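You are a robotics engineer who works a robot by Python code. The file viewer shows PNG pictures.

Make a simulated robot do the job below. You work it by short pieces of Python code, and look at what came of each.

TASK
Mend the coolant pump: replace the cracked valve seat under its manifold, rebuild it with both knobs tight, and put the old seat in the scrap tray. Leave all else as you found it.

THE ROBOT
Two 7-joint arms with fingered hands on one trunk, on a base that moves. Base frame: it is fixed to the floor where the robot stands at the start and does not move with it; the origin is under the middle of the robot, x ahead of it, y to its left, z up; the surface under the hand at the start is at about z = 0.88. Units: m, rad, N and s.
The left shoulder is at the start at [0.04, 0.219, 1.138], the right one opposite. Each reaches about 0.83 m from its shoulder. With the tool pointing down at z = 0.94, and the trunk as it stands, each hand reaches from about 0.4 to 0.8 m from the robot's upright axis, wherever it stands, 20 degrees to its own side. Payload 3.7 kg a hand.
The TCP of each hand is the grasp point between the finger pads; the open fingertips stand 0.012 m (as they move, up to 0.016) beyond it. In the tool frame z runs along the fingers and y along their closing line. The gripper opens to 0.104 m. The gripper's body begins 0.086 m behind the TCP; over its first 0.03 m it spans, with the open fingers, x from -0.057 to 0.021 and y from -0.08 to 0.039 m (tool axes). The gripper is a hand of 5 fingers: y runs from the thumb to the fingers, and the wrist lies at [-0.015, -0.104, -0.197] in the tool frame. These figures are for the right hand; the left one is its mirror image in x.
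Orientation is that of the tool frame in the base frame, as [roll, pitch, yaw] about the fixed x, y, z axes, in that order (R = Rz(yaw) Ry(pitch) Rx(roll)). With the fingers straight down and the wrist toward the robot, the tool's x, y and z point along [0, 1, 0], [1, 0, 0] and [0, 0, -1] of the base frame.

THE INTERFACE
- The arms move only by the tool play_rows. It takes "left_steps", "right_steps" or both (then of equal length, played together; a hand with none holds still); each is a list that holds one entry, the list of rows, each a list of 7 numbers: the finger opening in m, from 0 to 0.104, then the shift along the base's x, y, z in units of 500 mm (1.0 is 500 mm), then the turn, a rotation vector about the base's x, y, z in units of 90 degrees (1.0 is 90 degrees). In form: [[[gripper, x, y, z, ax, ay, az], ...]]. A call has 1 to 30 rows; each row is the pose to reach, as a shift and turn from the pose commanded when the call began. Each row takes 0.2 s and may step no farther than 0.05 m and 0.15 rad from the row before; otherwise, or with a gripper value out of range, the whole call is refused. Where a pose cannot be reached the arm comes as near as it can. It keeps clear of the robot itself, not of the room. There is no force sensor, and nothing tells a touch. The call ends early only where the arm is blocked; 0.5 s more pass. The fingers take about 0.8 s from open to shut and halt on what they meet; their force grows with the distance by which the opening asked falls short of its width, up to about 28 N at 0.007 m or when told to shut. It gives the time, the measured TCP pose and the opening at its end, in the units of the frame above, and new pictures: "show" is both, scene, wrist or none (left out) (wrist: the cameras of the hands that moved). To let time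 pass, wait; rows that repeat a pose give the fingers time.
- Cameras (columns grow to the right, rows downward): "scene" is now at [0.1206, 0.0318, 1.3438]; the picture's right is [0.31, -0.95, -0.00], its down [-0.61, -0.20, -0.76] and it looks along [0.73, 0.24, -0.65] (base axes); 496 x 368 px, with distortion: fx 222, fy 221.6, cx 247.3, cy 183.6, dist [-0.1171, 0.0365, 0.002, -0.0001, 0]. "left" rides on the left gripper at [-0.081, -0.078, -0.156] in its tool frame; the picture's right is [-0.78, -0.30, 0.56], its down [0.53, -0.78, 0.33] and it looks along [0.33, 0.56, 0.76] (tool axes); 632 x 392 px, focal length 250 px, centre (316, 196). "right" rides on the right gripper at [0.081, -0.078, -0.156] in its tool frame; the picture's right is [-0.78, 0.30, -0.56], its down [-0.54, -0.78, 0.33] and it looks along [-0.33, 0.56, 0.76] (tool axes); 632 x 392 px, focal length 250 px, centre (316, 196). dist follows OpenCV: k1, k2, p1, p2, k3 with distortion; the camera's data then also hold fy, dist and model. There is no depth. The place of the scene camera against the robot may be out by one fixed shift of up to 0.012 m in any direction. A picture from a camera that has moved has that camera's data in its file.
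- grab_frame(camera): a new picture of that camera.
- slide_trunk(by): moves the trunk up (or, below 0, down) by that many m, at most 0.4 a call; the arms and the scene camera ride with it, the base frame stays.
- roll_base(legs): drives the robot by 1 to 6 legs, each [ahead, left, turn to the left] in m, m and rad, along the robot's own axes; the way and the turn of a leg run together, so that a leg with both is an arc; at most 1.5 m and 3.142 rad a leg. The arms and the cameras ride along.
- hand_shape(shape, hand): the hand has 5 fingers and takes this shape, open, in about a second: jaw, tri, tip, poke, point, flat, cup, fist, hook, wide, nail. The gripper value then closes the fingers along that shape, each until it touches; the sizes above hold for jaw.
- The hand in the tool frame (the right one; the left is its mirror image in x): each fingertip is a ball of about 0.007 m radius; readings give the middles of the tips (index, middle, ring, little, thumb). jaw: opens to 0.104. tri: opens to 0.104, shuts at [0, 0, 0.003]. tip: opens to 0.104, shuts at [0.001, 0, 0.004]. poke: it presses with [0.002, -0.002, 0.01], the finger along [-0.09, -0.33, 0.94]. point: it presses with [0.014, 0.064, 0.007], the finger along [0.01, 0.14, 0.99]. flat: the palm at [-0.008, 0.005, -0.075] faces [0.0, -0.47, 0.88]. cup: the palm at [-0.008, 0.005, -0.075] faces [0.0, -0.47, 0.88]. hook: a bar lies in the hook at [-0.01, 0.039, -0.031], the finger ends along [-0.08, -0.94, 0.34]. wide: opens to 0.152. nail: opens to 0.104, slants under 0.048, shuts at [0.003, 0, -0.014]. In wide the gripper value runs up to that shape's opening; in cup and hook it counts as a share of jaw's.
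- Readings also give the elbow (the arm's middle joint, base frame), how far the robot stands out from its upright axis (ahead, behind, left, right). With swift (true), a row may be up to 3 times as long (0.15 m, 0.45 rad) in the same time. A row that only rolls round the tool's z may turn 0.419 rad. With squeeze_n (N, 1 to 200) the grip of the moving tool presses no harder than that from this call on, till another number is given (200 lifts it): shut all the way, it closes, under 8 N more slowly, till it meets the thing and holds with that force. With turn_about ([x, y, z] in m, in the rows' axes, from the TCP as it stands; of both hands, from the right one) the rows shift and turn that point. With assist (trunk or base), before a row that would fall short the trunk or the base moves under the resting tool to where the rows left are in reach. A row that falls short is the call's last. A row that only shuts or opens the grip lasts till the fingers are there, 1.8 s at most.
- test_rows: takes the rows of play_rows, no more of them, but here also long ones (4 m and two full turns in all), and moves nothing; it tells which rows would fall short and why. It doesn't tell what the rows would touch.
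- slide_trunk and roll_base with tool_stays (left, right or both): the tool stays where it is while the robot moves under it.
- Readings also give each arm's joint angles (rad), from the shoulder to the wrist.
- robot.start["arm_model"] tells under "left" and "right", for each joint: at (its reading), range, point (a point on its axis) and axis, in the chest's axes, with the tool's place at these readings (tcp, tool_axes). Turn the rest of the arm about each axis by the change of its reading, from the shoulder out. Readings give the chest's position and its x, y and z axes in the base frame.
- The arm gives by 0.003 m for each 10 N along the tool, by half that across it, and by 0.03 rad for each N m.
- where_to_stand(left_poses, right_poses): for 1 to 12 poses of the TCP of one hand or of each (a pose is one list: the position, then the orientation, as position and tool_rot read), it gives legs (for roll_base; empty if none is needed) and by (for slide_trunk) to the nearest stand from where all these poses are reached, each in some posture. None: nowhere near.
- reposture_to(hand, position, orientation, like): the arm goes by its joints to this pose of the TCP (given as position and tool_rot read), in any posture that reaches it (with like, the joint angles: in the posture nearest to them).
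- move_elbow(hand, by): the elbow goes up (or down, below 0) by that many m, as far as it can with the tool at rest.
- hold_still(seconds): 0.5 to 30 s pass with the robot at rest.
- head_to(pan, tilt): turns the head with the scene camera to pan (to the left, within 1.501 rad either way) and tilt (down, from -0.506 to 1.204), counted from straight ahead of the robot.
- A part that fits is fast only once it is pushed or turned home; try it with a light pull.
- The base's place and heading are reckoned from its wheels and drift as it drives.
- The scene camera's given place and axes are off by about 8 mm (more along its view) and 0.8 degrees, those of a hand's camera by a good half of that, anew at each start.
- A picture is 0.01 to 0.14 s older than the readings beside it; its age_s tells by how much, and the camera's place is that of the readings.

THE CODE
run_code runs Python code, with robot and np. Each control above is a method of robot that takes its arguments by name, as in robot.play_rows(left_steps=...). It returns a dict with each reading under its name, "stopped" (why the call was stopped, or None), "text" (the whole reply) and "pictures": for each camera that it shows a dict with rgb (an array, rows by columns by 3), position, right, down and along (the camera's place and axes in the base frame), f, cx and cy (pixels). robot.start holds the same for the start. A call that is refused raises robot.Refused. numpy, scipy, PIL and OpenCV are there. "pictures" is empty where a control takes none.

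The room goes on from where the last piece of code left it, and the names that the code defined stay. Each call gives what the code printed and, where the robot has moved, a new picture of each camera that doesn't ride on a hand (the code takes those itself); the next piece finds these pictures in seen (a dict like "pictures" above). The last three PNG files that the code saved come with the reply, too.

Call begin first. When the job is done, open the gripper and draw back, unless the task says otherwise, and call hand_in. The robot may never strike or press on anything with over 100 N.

Request:
begin()

```text
The code runs in /workdir/runs/start0.
clock: 0.0
left_position: [0.5332, 0.1995, 1.2663]
left_tool_rot: [-3.139, -0.002, 1.57]
left_finger_gap: 0.1034
left_shape: jaw
left_fingertips: [[-0.0064, 0.0589, 0.0027], [0.0108, 0.0591, 0.0032], [0.0277, 0.0592, 0.0008], [0.0436, 0.0574, -0.0191], [0.0001, -0.0599, 0.0019]]
left_joint angles: [1.897, 0.515, -0.901, 1.33, 1.148, -1.97, 0.634]
left_elbow: [0.3033, 0.3608, 1.2418]
right_position: [0.5574, -0.1979, 1.2233]
right_tool_rot: [-3.14, 0.001, 1.57]
right_finger_gap: 0.1035
right_shape: jaw
right_fingertips: [[0.0056, 0.0571, 0.0032], [-0.011, 0.0593, 0.0042], [-0.0285, 0.0595, -0.0002], [-0.0426, 0.0564, -0.0188], [-0.0001, -0.0595, 0.002]]
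right_joint angles: [1.939, 0.604, -1.168, 1.375, -1.847, 1.756, -2.443]
right_elbow: [0.2931, -0.3856, 1.2427]
trunk travel left (down, up): [-0.375, 0.096]
robot x, y, heading: [-0.0014, -0.0007, 0.002]
stands out: [0.632, 0.359, 0.441, 0.461]
chest position: [0.0027, 0.0001, 1.1366]
chest axes: [[1.0, 0.0, -0.0026], [0.0, 1.0, 0.0001], [0.0026, -0.0001, 1.0]]
head pan, tilt: [0.318, 0.7]
at 0 s; pictures: scene
```

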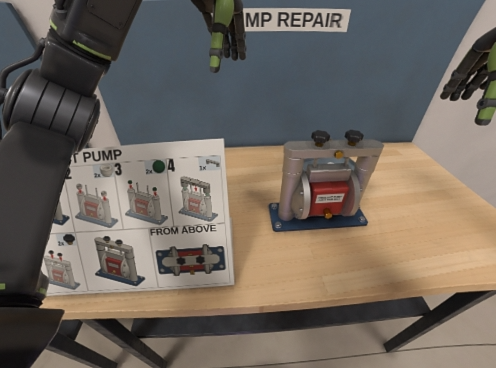

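```python
from PIL import Image
import json
print({k:(v if k not in('pictures',) else list(v)) for k,v in robot.start.items() if k!='text'})
def save(p,name,s=2):
    im=Image.fromarray(p['rgb']); im=im.resize((im.width*s,im.height*s),Image.LANCZOS); im.save(name)
for c in ['left','right']:
    r=robot.grab_frame(camera=c); p=r['pictures'][c]; save(p,c+'.png'); print({k:v for k,v in p.items() if k!='rgb'})
r=robot.grab_frame(camera='scene'); p=r['pictures']['scene']; save(p,'scene.png',3); print({k:v for k,v in p.items() if k!='rgb'})
```

```text
{'stopped': None, 'clock': 0.0, 'left_position': [0.5332, 0.1995, 1.2663], 'left_tool_rot': [-3.139, -0.002, 1.57], 'left_finger_gap': 0.1034, 'left_shape': 'jaw', 'left_fingertips': [[-0.0064, 0.0589, 0.0027], [0.0108, 0.0591, 0.0032], [0.0277, 0.0592, 0.0008], [0.0436, 0.0574, -0.0191], [0.0001, -0.0599, 0.0019]], 'left_joint angles': [1.897, 0.515, -0.901, 1.33, 1.148, -1.97, 0.634], 'left_elbow': [0.3033, 0.3608, 1.2418], 'right_position': [0.5574, -0.1979, 1.2233], 'right_tool_rot': [-3.14, 0.001, 1.57], 'right_finger_gap': 0.1035, 'right_shape': 'jaw', 'right_fingertips': [[0.0056, 0.0571, 0.0032], [-0.011, 0.0593, 0.0042], [-0.0285, 0.0595, -0.0002], [-0.0426, 0.0564, -0.0188], [-0.0001, -0.0595, 0.002]], 'right_joint angles': [1.939, 0.604, -1.168, 1.375, -1.847, 1.756, -2.443], 'right_elbow': [0.2931, -0.3856, 1.2427], 'trunk travel left (down, up)': [-0.375, 0.096], 'robot x, y, heading': [-0.0014, -0.0007, 0.002], 'stands out': [0.632, 0.359, 0.441, 0.461], 'chest position': [0.0027, 0.0001, 1.1366], 'chest axes': [[1.0, 0.0, -0.0026], [0.0, 1.0, 0.0001], [0.0026, -0.0001, 1.0]], 'head pan, tilt': [0.318, 0.7], 'pictures': ['scene', 'right', 'left'], 'arm_model': {'left': {'at': [1.89787, 0.51417, -0.90024, 1.32924,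 1.14773, -1.97083, 0.63303], 'range': [[-1.15192, 2.96706], [-0.40143, 2.56563], [-2.56563, 2.56563], [0.03491, 2.51327], [-2.86234, 2.86234], [-2.00713, 2.00713], [-3.00197, 3.00197]], 'point': [[0.037, 0.1507, 0.0007], [0.037, 0.2192, 0.0007], [0.1154, 0.266, 0.0275], [0.3016, 0.3616, 0.1043], [0.3501, 0.3233, 0.1776], [0.4209, 0.2149, 0.3288], [0.4542, 0.2149, 0.285]], 'axis': [[0.0, -1.0, 0.0001], [-0.3238, 0.0, 0.9461], [-0.8238, -0.4918, -0.2819], [0.5428, -0.5411, -0.6423], [-0.3557, 0.5447, -0.7595], [-0.4709, -0.8064, -0.3578], [-0.6051, 0.0001, 0.7962]], 'slides': [False, False, False, False, False, False, False], 'tcp': [0.5262, 0.1999, 0.132], 'tool_axes': [[-0.0002, 1.0, -0.0002], [1.0, 0.0002, 0.0041], [0.0041, -0.0002, -1.0]]}, 'right': {'at': [1.93836, 0.60458, -1.16815, 1.37532, -1.84638, 1.7551, -2.44311], 'range': [[-1.15192, 2.96706], [-0.40143, 2.56563], [-2.56563, 2.56563], [0.03491, 2.51327], [-2.86234, 2.86234], [-2.00713, 2.00713], [-3.00197, 3.00197]], 'point': [[0.037, -0.1506, 0.0007], [0.037, -0.2191, 0.0007], [0.11, -0.2732, 0.029], [0.2872, -0.3842, 0.1062], [0.3467, -0.3391, 0.1663], [0.4439, -0.2132, 0.2861], [0.4771, -0.2132, 0.2423]], 'axis': [[0.0, -1.0, 0.0001], [0.3618, 0.0, -0.9323], [0.767, -0.5684, 0.2977], [-0.5405, -0.3223, 0.7772], [0.4882, 0.6322, 0.6017], [-0.5123, 0.7657, -0.3889], [0.6051, 0.0005, -0.7961]], 'slides': [False, False, False, False, False, False, False], 'tcp': [0.5491, -0.1981, 0.0893], 'tool_axes': [[-0.0005, 1.0, 0.0003], [1.0, 0.0005, 0.0042], [0.0042, 0.0003, -1.0]]}}}
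{'position': array([0.4535, 0.1175, 1.4221]), 'right': array([-0.2966, -0.776 , -0.5566]), 'down': array([-0.7775,  0.5347, -0.3311]), 'along': array([ 0.5546,  0.3346, -0.7619]), 'f': 250.1, 'cx': 316.0, 'cy': 196.0, 'age_s': 0.034}
{'position': array([ 0.4776, -0.1174,  1.3795]), 'right': array([ 0.2968, -0.7768,  0.5555]), 'down': array([-0.7765, -0.5349, -0.333 ]), 'along': array([ 0.5557, -0.3326, -0.762 ]), 'f': 250.1, 'cx': 316.0, 'cy': 196.0, 'age_s': 0.032}
{'position': array([0.1206, 0.0318, 1.3438]), 'right': array([ 3.117e-01, -9.502e-01, -9.000e-04]), 'down': array([-0.6137, -0.2006, -0.7636]), 'along': array([ 0.7254,  0.2386, -0.6457]), 'f': 222.0, 'cx': 247.3, 'cy': 183.6, 'fy': 221.6, 'dist': array([-1.171e-01,  3.650e-02,  2.000e-03, -1.000e-04,  0.000e+00]), 'model': 'radial', 'age_s': 0.05}
at 0 s; pictures: left.png, right.png, scene.png
```

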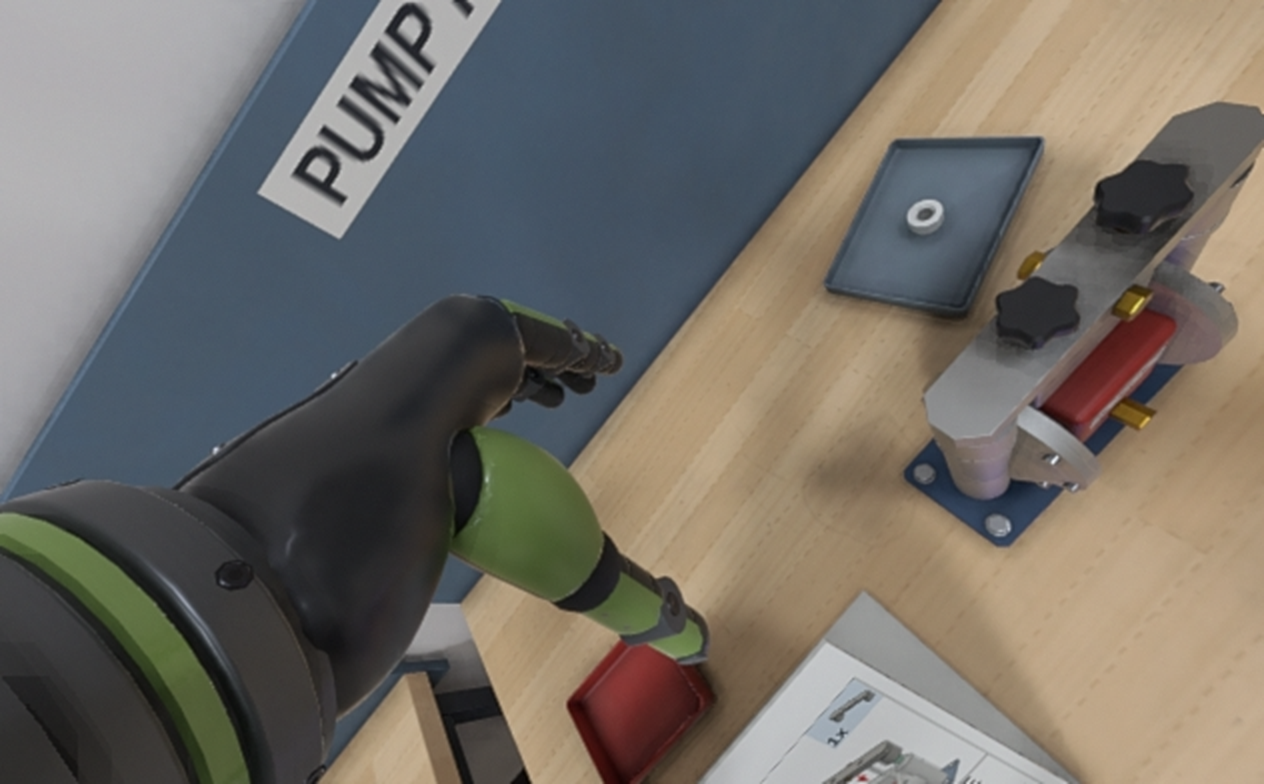

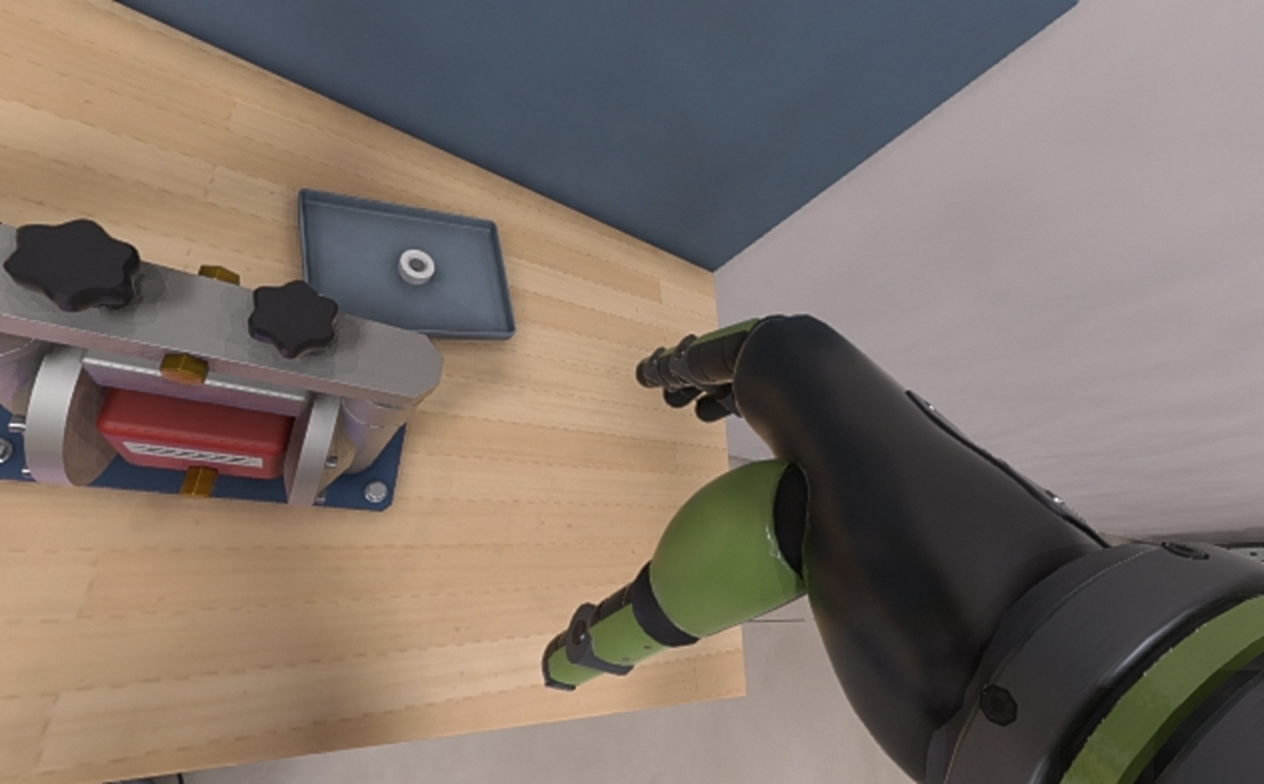

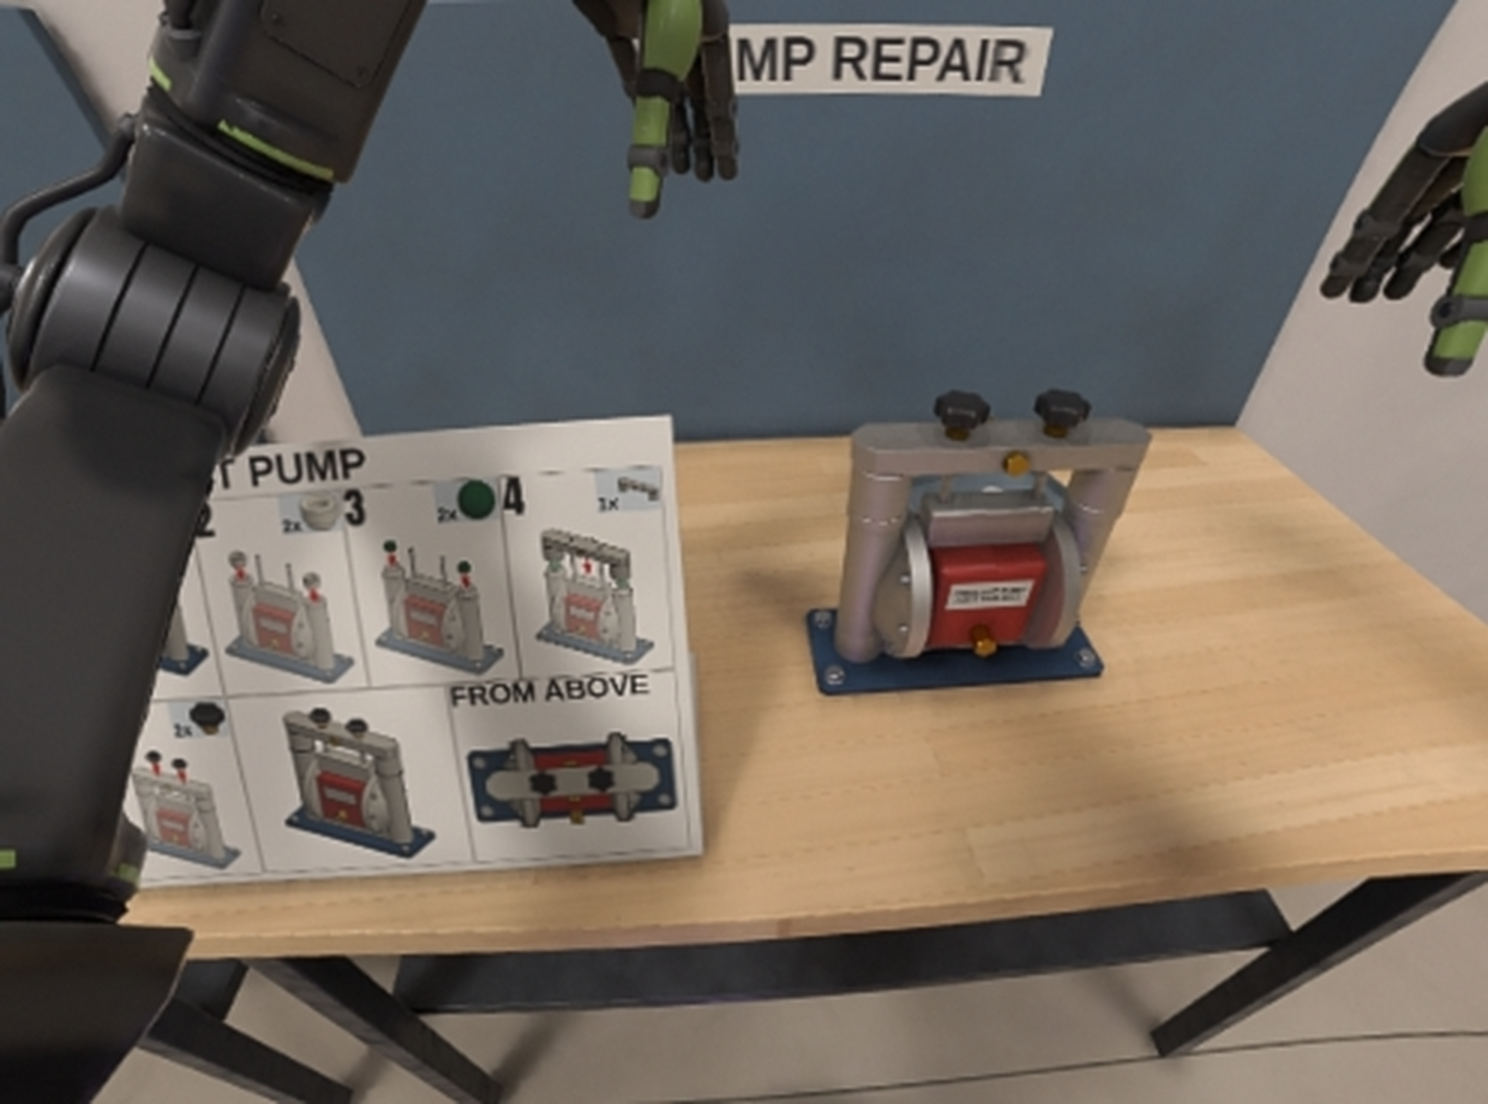

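```python
import cv2, numpy as np, pickle
from scipy.spatial.transform import Rotation as Rot
from PIL import Image, ImageDraw
np.set_printoptions(precision=4,suppress=True)
def camR(p):
    R=np.array([p['right'],p['down'],p['along']],float).T
    U,S,Vt=np.linalg.svd(R); return U@Vt
def camK(p): return np.array([[p['f'],0,p['cx']],[0,p.get('fy',p['f']),p['cy']],[0,0,1.]])
def ray(p,u,v):
    d=p.get('dist',None)
    if d is not None:
        xy=cv2.undistortPointsIter(np.array([[[u,v]]],float),camK(p),np.array(d,float),None,None,(3,50,1e-9))[0,0]
    else: xy=[(u-p['cx'])/p['f'],(v-p['cy'])/p['f']]
    w=camR(p)@np.array([xy[0],xy[1],1.]); return np.array(p['position'],float),w/np.linalg.norm(w)
def proj(p,X):
    X=np.atleast_2d(np.array(X,float)); c=(X-p['position'])@camR(p)
    d=p.get('dist',None)
    uv,_=cv2.projectPoints(c,np.zeros(3),np.zeros(3),camK(p),np.array(d,float) if d is not None else np.zeros(5))
    return uv[:,0,:].squeeze()
def onz(p,u,v,z):
    o,d=ray(p,u,v); return o+d*(z-o[2])/d[2]
def tri(obs):
    A=np.zeros((3,3));b=np.zeros(3);rs=[]
    for p,u,v in obs:
        o,d=ray(p,u,v);M=np.eye(3)-np.outer(d,d);A+=M;b+=M@o;rs.append((o,M))
    X=np.linalg.solve(A,b); return X,np.array([np.linalg.norm(M@(X-o)) for o,M in rs])
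P={}
def grab(c,name=None):
    r=robot.grab_frame(camera=c); p=r['pictures'][c]; p['rd']={k:v for k,v in r.items() if k not in('pictures','text')}
    if name: P[name]=p
    return p
def crop(p,box,name,s=6,grid=True,marks=None):
    x0,y0,x1,y1=[int(round(b)) for b in box]
    im=Image.fromarray(p['rgb']).crop((x0,y0,x1,y1)).resize(((x1-x0)*s,(y1-y0)*s),Image.BICUBIC)
    d=ImageDraw.Draw(im)
    if grid:
        st=10 if s>=5 else 20 if s>=3 else 50
        for x in range((x0//st+1)*st,x1,st):
            X=(x-x0+.5)*s; d.line([X,0,X,8],fill=(255,255,0)); d.text((X+2,8),str(x),fill=(255,255,0))
        for y in range((y0//st+1)*st,y1,st):
            Y=(y-y0+.5)*s; d.line([0,Y,8,Y],fill=(255,255,0)); d.text((10,Y-5),str(y),fill=(255,255,0))
    if marks is not None:
        for u,v in np.atleast_2d(marks):
            X=(u-x0+.5)*s;Y=(v-y0+.5)*s; d.ellipse([X-1.5,Y-1.5,X+1.5,Y+1.5],fill=(255,0,255))
    if name: im.save(name)
    return im
L0=grab('left','L0');R0=grab('right','R0');S0=grab('scene','S0')
print(L0['rd'].keys())
pts={'knobL':[(L0,1037/2,311/2),(R0,72/2,260/2),(S0,962/3,405/3)],
'knobR':[(L0,1143/2,193/2),(R0,293/2,315/2),(S0,1062/3,403/3)],
'newseat':[(L0,925/2,214/2),(R0,417/2,264/2)],
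'boltFR':[(R0,376/2,491/2),(S0,1087/3,657/3)],
'boltFL':[(L0,998/2,524/2),(S0,834/3,675/3)],
'boltBL':[(L0,924/2,473/2),(S0,823/3,618/3)],
'tray1':[(L0,891/2,140/2),(R0,497/2,222/2)],
'tray2':[(L0,1043/2,138/2),(R0,515/2,334/2)],
'tray3':[(L0,826/2,287/2),(R0,300/2,190/2)],
'cardTR':[(L0,826/2,640/2),(S0,670/3,416/3)],
}
for k,v in pts.items(): print(k,*tri(v))
for u,v in [(568,705),(716,700),(620,640),(615,790)]: print(onz(L0,u/2,v/2,0.9))
for u,v in [(702,855),(140,888),(200,955),(1480,873),(1240,428),(680,442)]: print(onz(S0,u/3,v/3,0.88))
```

```text
dict_keys(['stopped', 'taken'])
knobL [0.5647 0.0171 1.1244] [0.0033 0.0027 0.0025]
knobR [ 0.5911 -0.0521  1.1252] [0.0035 0.0024 0.0032]
newseat [ 0.8003 -0.0464  0.9093] [0.0006 0.0006]
boltFR [ 0.5845 -0.1402  0.8939] [0.0055 0.0055]
boltFL [0.5121 0.075  0.8703] [0.002 0.002]
boltBL [0.5771 0.1003 0.8725] [0.0019 0.0019]
tray1 [ 0.9231 -0.082   0.8986] [0.0001 0.0001]
tray2 [ 0.8025 -0.1674  0.9003] [0.001 0.001]
tray3 [0.7975 0.0727 0.9047] [0.0005 0.0005]
cardTR [0.4668 0.1931 1.1363] [0.0009 0.0009]
[0.5151 0.5643 0.9   ]
[0.4663 0.3804 0.9   ]
[0.5543 0.4712 0.9   ]
[0.4255 0.5254 0.9   ]
[0.3146 0.1257 0.88  ]
[0.1541 0.4963 0.88  ]
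[0.1373 0.4153 0.88  ]
[ 0.4651 -0.4211  0.88  ]
[ 1.1485 -0.4187  0.88  ]
[0.8317 0.3532 0.88  ]
at 0 s; pictures: none, as the robot has not moved
```

```python
st={'last':robot.start}
def rd(r):
    st['last']=r; return r
def meas(h,r=None):
    r=r or st['last']; return np.array(r[h+'_position']),Rot.from_euler('xyz',r[h+'_tool_rot'])
cmd={}; grip={'left':0.104,'right':0.104}
def sync(h=None):
    for k in ([h] if h else ['left','right']): cmd[k]=meas(k)
sync()
def mkrows(h,wps,step=0.03,astep=0.12,start=None):
    # wps: list of (pos,Rot,grip); returns absolute rows
    p0,R0_=start or cmd[h]; g0=grip[h]; out=[]
    for p,R,g in wps:
        p=p0 if p is None else np.array(p,float); R=R0_ if R is None else R; g=g0 if g is None else g
        rv=(R*R0_.inv()).as_rotvec()
        n=max(1,int(np.ceil(np.linalg.norm(p-p0)/step-1e-6)),int(np.ceil(np.linalg.norm(rv)/astep-1e-6)))
        for i in range(1,n+1):
            t=i/n; out.append((p0+(p-p0)*t,Rot.from_rotvec(rv*t)*R0_,g))
        p0,R0_,g0=p,R,g
    return out
def rel(h,rows):
    p0,R0_=cmd[h]
    return [[float(g)]+[float(x) for x in (p-p0)/0.5]+[float(x) for x in (R*R0_.inv()).as_rotvec()/(np.pi/2)] for p,R,g in rows]
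def play(h,rows,verbose=True,**kw):
    for i in range(0,len(rows),30):
        ch=rows[i:i+30]
        r=rd(robot.play_rows(**{h+'_steps':[rel(h,ch)]},**kw))
        cmd[h]=(ch[-1][0],ch[-1][1]); grip[h]=ch[-1][2]
        if r['stopped']:
            print('STOPPED',r['stopped']); print(r['text'][:600]); sync(h); break
    p,R=meas(h)
    if verbose: print(h,'pos',p,'err mm',(p-cmd[h][0])*1000,'rot err',(R*cmd[h][1].inv()).as_rotvec(),'gap',r[h+'_finger_gap'],'t',r['clock'])
    return r
def go(h,p=None,R=None,g=None,step=0.03,astep=0.12,**kw):
    return play(h,mkrows(h,[(p,R,g)],step,astep),**kw)
def test(h,wps,step=0.1,astep=0.4):
    rows=mkrows(h,wps,step,astep)
    r=robot.test_rows(**{h+'_steps':[rel(h,rows)]}); return r['text']
def Rdown(yaw_deg): # fingers down, closing line (thumb->fingers) heading yaw
    return Rot.from_euler('z',yaw_deg,degrees=True)*Rot.from_matrix(np.array([[0,1,0],[1,0,0],[0,0,-1]]).T)
r=rd(robot.move_elbow(hand='left',by=0.15)); print(r['text'])
r=rd(robot.head_to(pan=0.95,tilt=0.75)); S1=P['S1']=r['pictures']['scene']; save(S1,'scene.png',3)
```

```text
clock: 2.4
left_position: [0.5331, 0.1993, 1.2665]
left_tool_rot: [-3.139, -0.002, 1.57]
left_finger_gap: 0.1034
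left_shape: jaw
left_fingertips: [[-0.0064, 0.0589, 0.0027], [0.0108, 0.0591, 0.0032], [0.0277, 0.0592, 0.0008], [0.0436, 0.0574, -0.0191], [0.0001, -0.0599, 0.0019]]
left_joint angles: [2.683, 0.489, -2.306, 1.325, 2.121, -1.23, 0.586]
left_elbow: [0.1776, 0.355, 1.3889]
right_position: [0.5573, -0.1982, 1.2235]
right_tool_rot: [-3.14, 0.001, 1.57]
right_finger_gap: 0.1035
right_shape: jaw
right_fingertips: [[0.0056, 0.0571, 0.0032], [-0.011, 0.0593, 0.0042], [-0.0285, 0.0595, -0.0002], [-0.0426, 0.0564, -0.0188], [-0.0001, -0.0595, 0.002]]
right_joint angles: [1.939, 0.604, -1.169, 1.372, -1.847, 1.756, -2.445]
right_elbow: [0.2931, -0.3856, 1.2427]
trunk travel left (down, up): [-0.375, 0.096]
robot x, y, heading: [-0.0014, -0.0007, 0.002]
stands out: [0.632, 0.359, 0.434, 0.461]
chest position: [0.0022, 0.0001, 1.1366]
chest axes: [[1.0, 0.0, -0.0022], [0.0, 1.0, 0.0001], [0.0022, -0.0001, 1.0]]
head pan, tilt: [0.318, 0.7]
at 4 s; pictures: scene, scene.png
```

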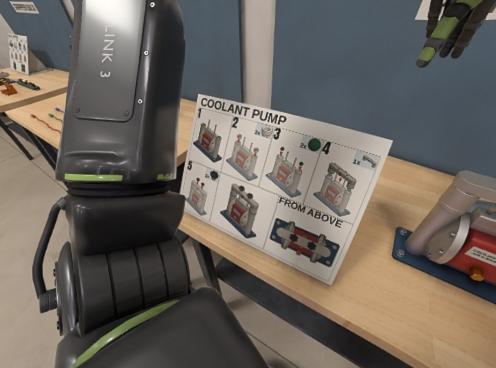

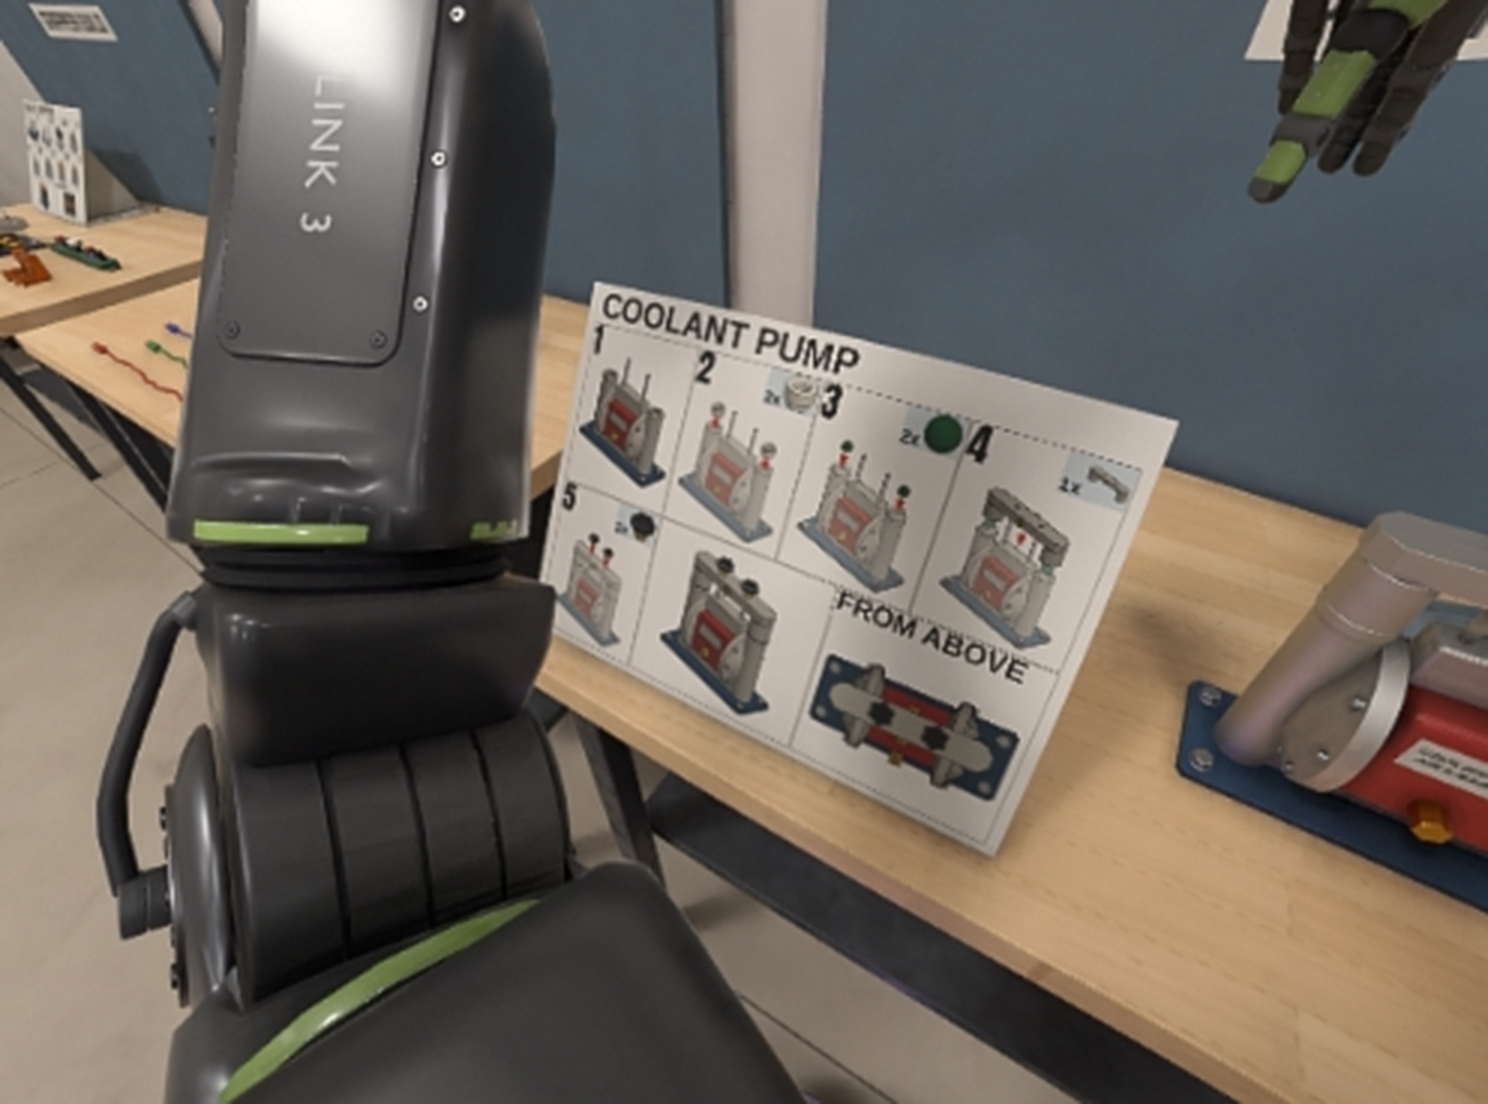

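```python
crop(S1,(180,90,400,290),'a.png',6,False)
crop(S0,(255,120,395,240),'b.png',9)
crop(R0,(0,90,270,270),'c.png',5)
```

```text
at 4 s; pictures: a.png, b.png, c.png
```

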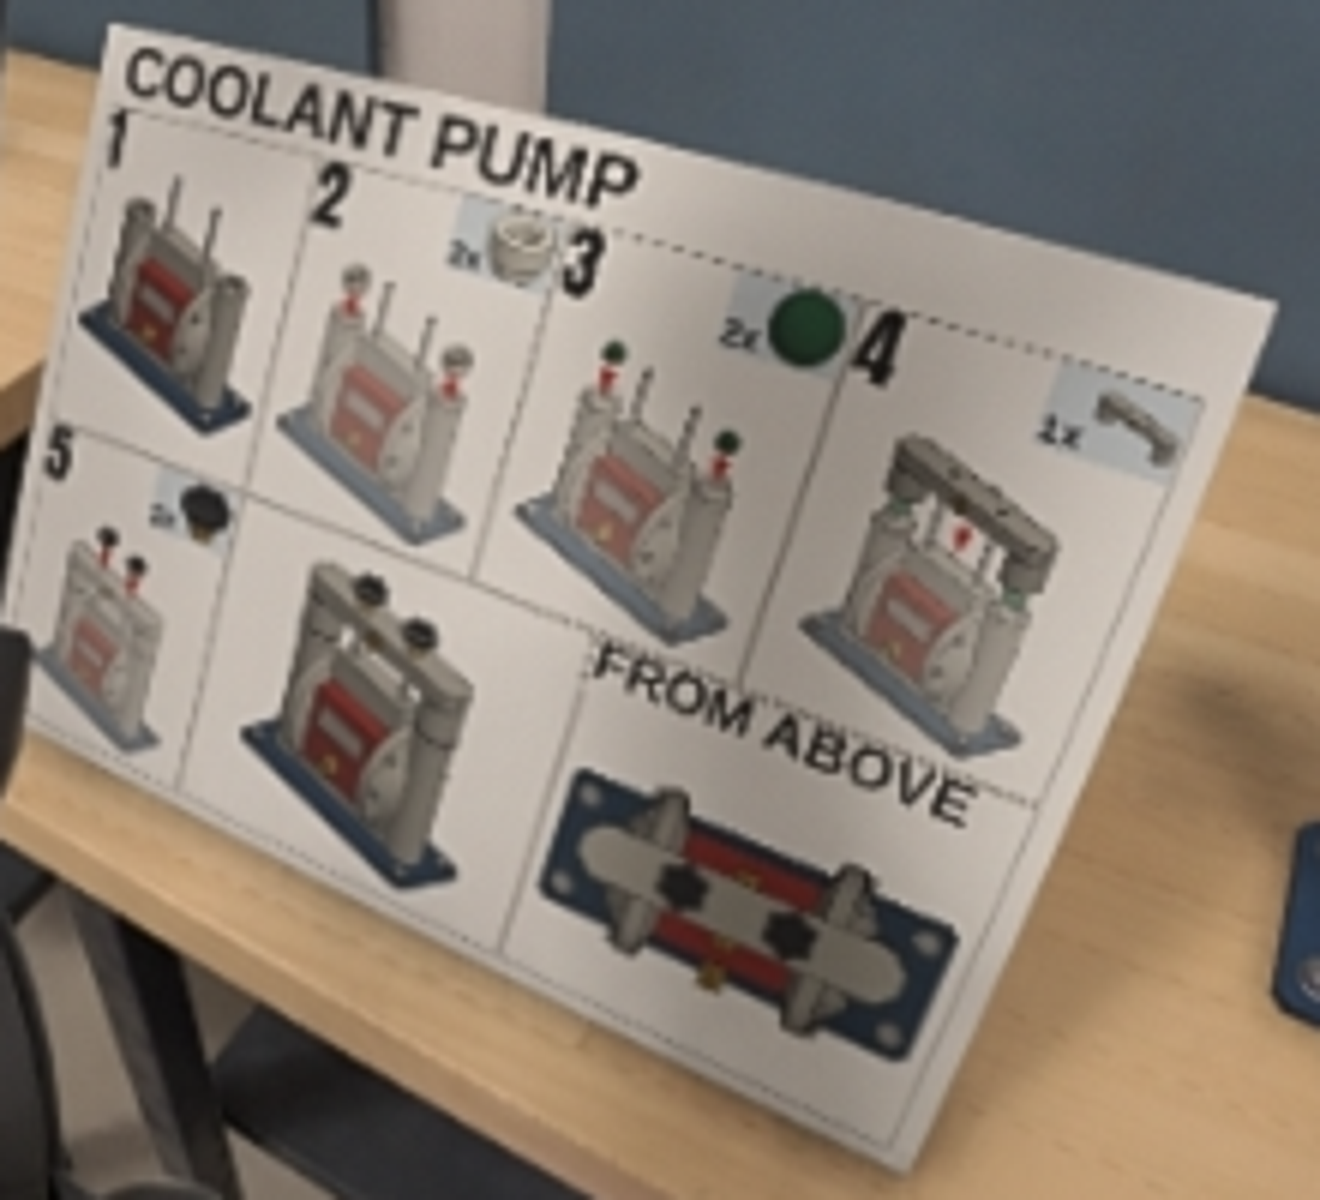

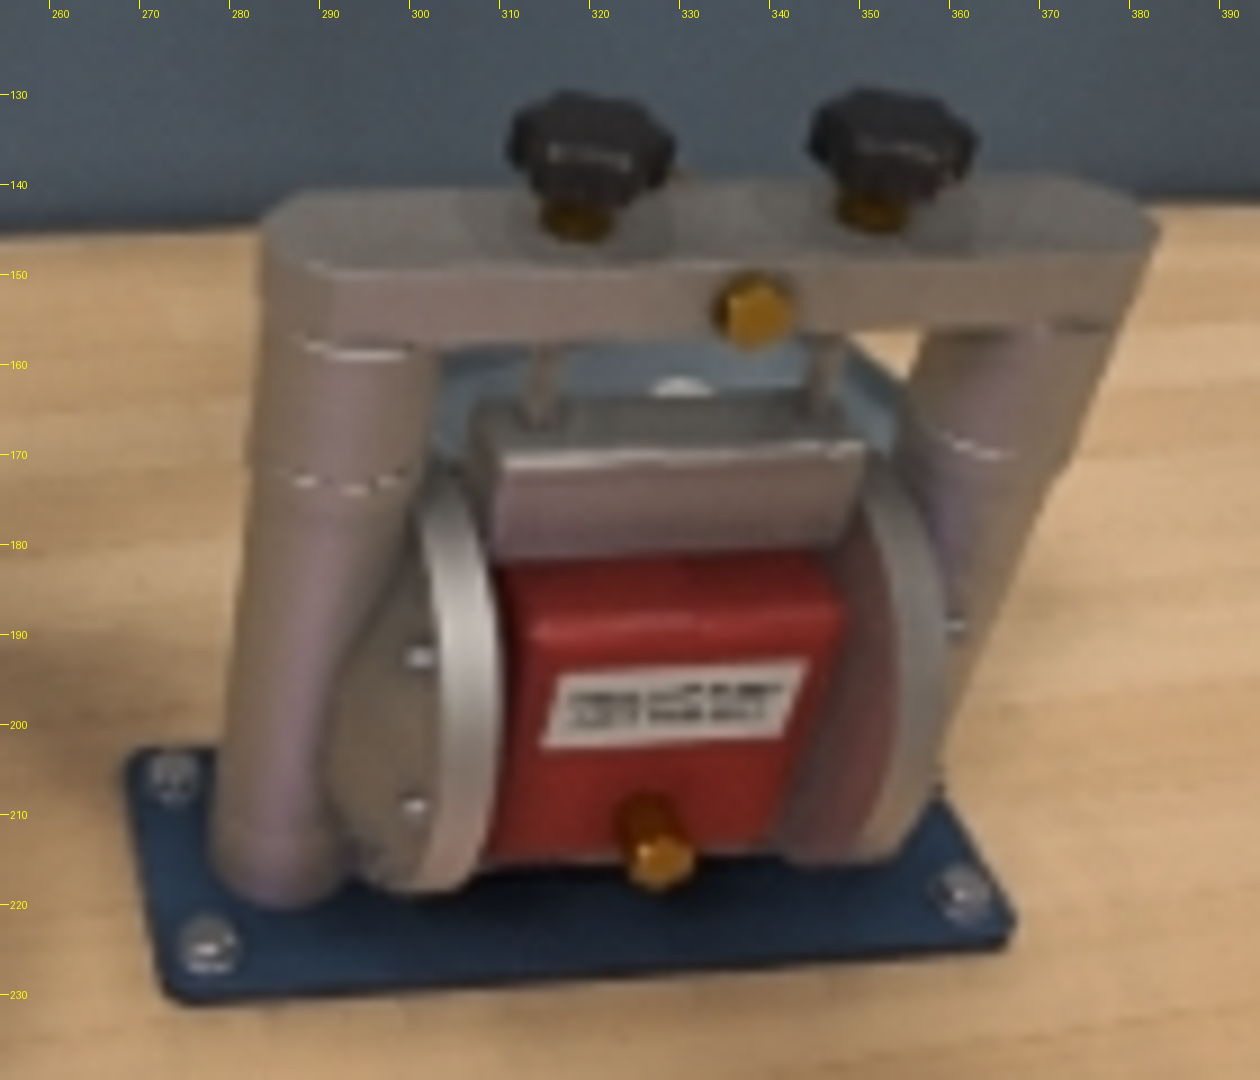

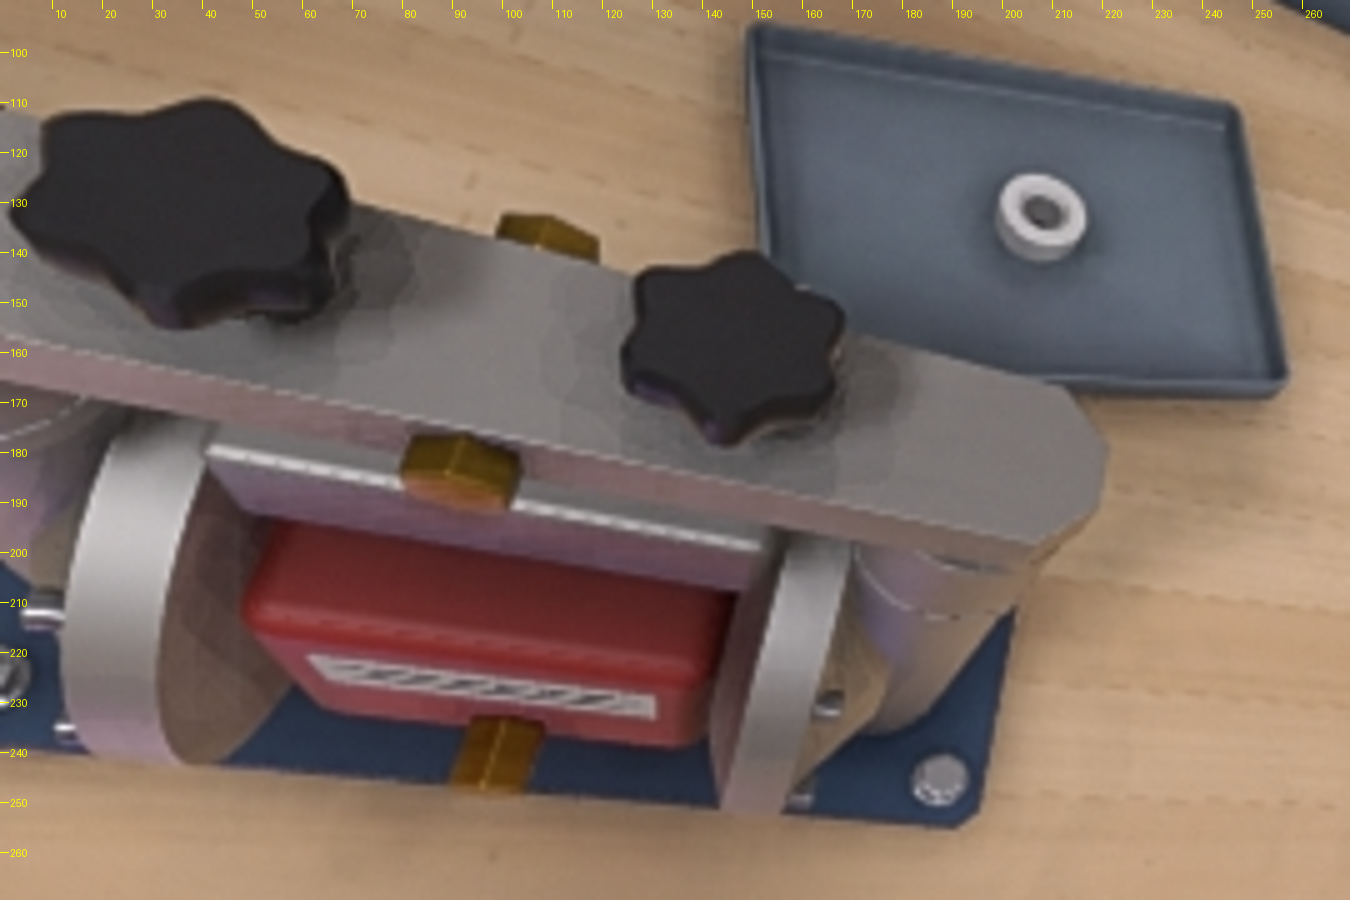

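```python
r=rd(robot.head_to(pan=0.0,tilt=1.2)); S2=P['S2']=r['pictures']['scene']; save(S2,'a.png',2)
r=rd(robot.head_to(pan=-0.9,tilt=1.0)); S3=P['S3']=r['pictures']['scene']; save(S3,'b.png',2)
print(test('left',[([0.45,0.30,1.30],Rdown(30),None)]))
print(test('left',[([0.45,0.40,1.30],Rdown(-30),None)]))
```

```text
every row is in reach
left fingertips at the last pose, as now bent (base frame): [[0.501, 0.324, 1.298], [0.494, 0.339, 1.297], [0.486, 0.355, 1.301], [0.476, 0.366, 1.32], [0.397, 0.271, 1.299]]
every row is in reach
left fingertips at the last pose, as now bent (base frame): [[0.496, 0.366, 1.298], [0.505, 0.38, 1.297], [0.514, 0.395, 1.301], [0.519, 0.409, 1.32], [0.397, 0.43, 1.299]]
at 7 s; pictures: scene, a.png, b.png
```

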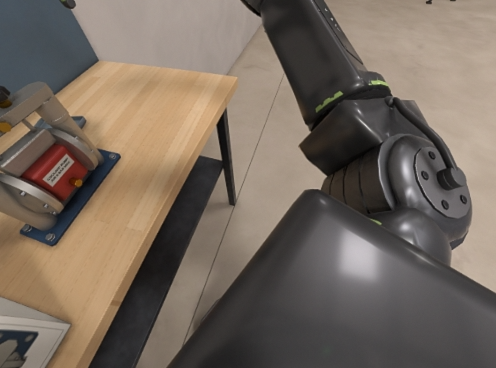

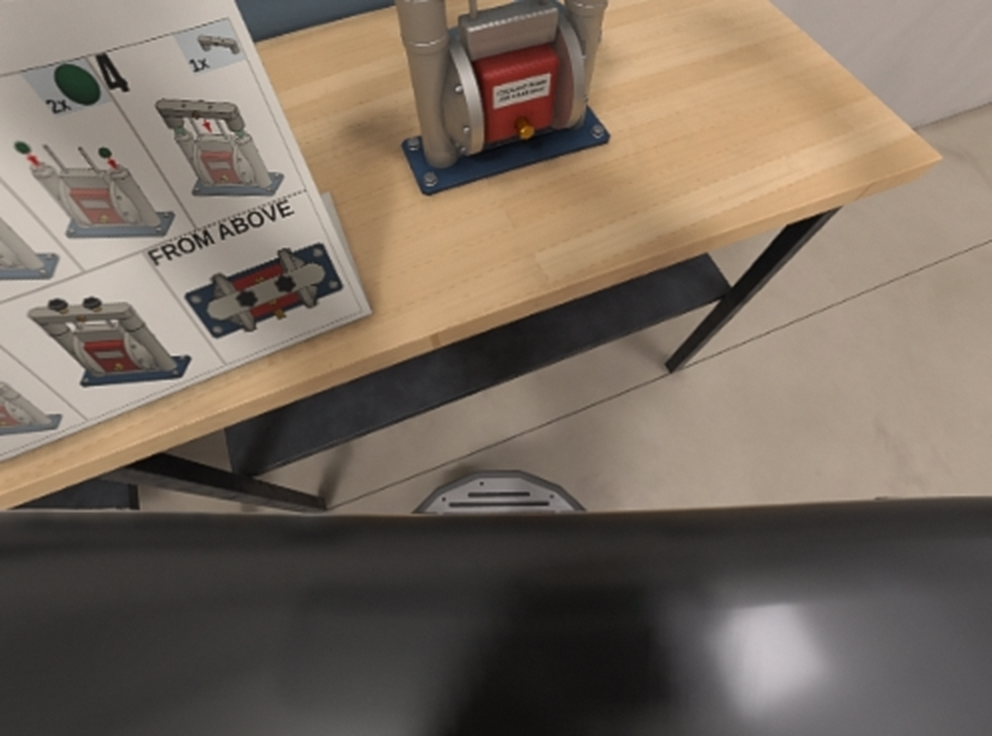

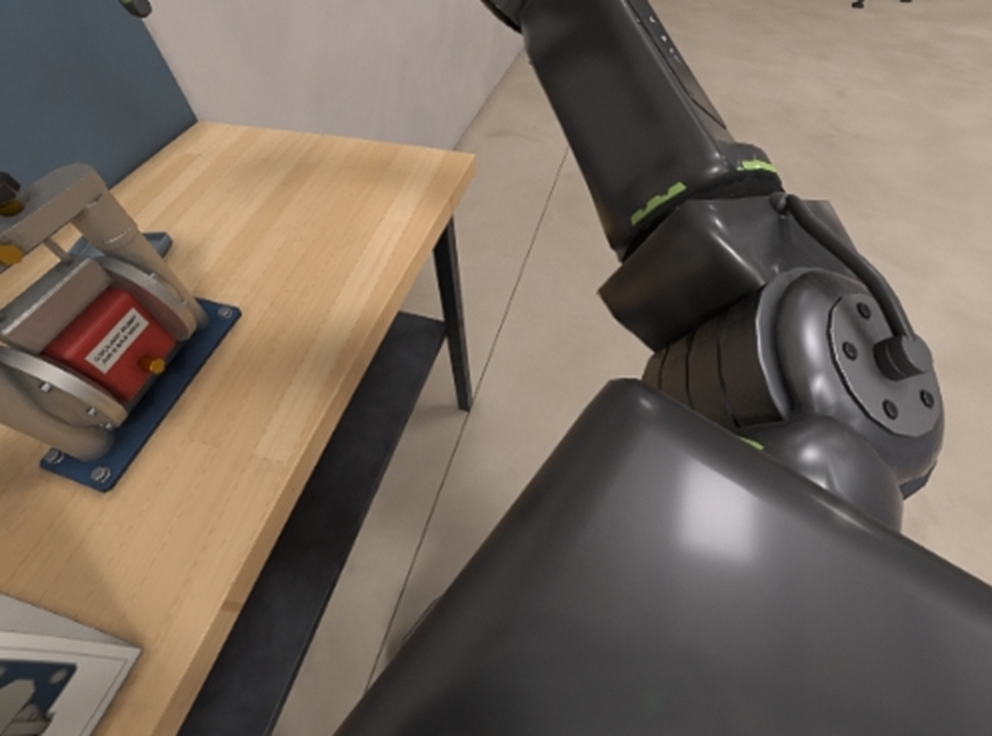

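```python
go('left',[0.50,0.36,1.30],Rdown(10))
L1=grab('left','L1'); save(L1,'a.png',2)
print(st['last']['left_elbow'],st['last']['left_joint angles'])
```

```text
left pos [0.4989 0.36   1.3016] err mm [-1.1  0.   1.6] rot err [-0.0019 -0.0009  0.0017] gap 0.1034 t 9.4
[0.1583, 0.4344, 1.3391] [2.648, 0.803, -2.063, 1.225, 1.808, -1.553, 0.483]
at 9 s; pictures: scene, a.png
```

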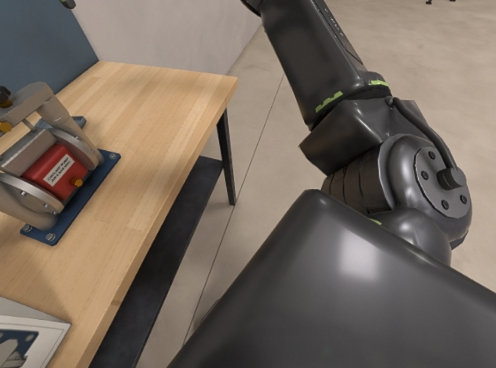

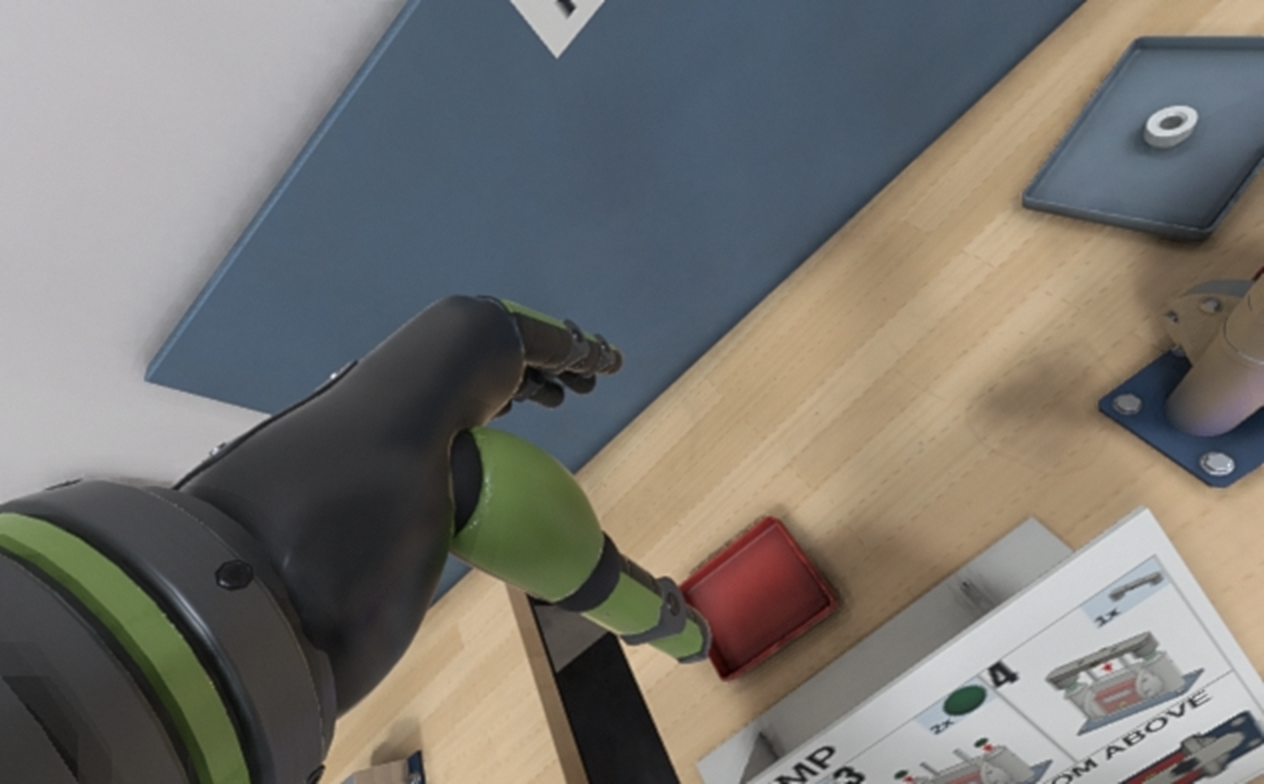

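```python
print('redtray FR',*tri([(L0,716/2,700/2),(L1,836/2,601/2)]))
print('redtray BL',*tri([(L0,568/2,705/2),(L1,672/2,590/2)]))
for u,v in [(774,517),(836,601),(724,679)]: print(onz(L1,u/2,v/2,0.905))
print('boltFL',*tri([(L0,998/2,524/2),(L1,1217/2,463/2)]))
print('boltBL',*tri([(L0,924/2,473/2),(L1,1127/2,403/2)]))
print('cardTR',*tri([(L0,826/2,640/2),(L1,1144/2,507/2),(S0,670/3,416/3)]))
print('cardTL',*tri([(S1,596/3,282/3),(L1,700/2,800/2)]))
crop(L1,(320,240,440,360),'a.png',8)
AM=robot.start['arm_model']
def fk(h,q):
    m=AM[h]; T=np.eye(4); pts=[]
    for i in range(7):
        a=np.array(m['axis'][i]);a=a/np.linalg.norm(a);pt=np.array(m['point'][i])
        pts.append(T[:3,:3]@pt+T[:3,3])
        R=Rot.from_rotvec(a*(q[i]-m['at'][i])).as_matrix(); M=np.eye(4);M[:3,:3]=R;M[:3,3]=pt-R@pt; T=T@M
    return T[:3,:3]@np.array(m['tcp'])+T[:3,3], T[:3,:3]@np.array(m['tool_axes']).T, np.array(pts)
r=st['last']
for h in ['left','right']:
    p,R,pts_=fk(h,r[h+'_joint angles']); C=np.array(r['chest axes']).T
    print(C@p+r['chest position'], r[h+'_position'], Rot.from_matrix(C@R).as_euler('xyz'), r[h+'_tool_rot'])
```

```text
redtray FR [0.4695 0.4011 0.8598] [0.0023 0.0023]
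redtray BL [0.5195 0.5842 0.8773] [0.0017 0.0017]
[0.5633 0.4264 0.905 ]
[0.469  0.3912 0.905 ]
[0.4195 0.5277 0.905 ]
boltFL [0.51   0.0776 0.8793] [0.0007 0.0007]
boltBL [0.574  0.1024 0.8828] [0.0003 0.0003]
cardTR [0.4661 0.1928 1.1367] [0.0011 0.0006 0.0009]
cardTL [0.3171 0.4954 1.1353] [0.0606 0.0606]
[0.4957 0.3593 1.3043] [0.4989, 0.36, 1.3016] [3.1367 0.0011 1.7464] [3.141, 0.002, 1.747]
[ 0.5525 -0.1985  1.225 ] [0.5571, -0.1974, 1.2237] [3.1411 0.0001 1.5706] [-3.14, 0.001, 1.57]
at 9 s; pictures: a.png
```

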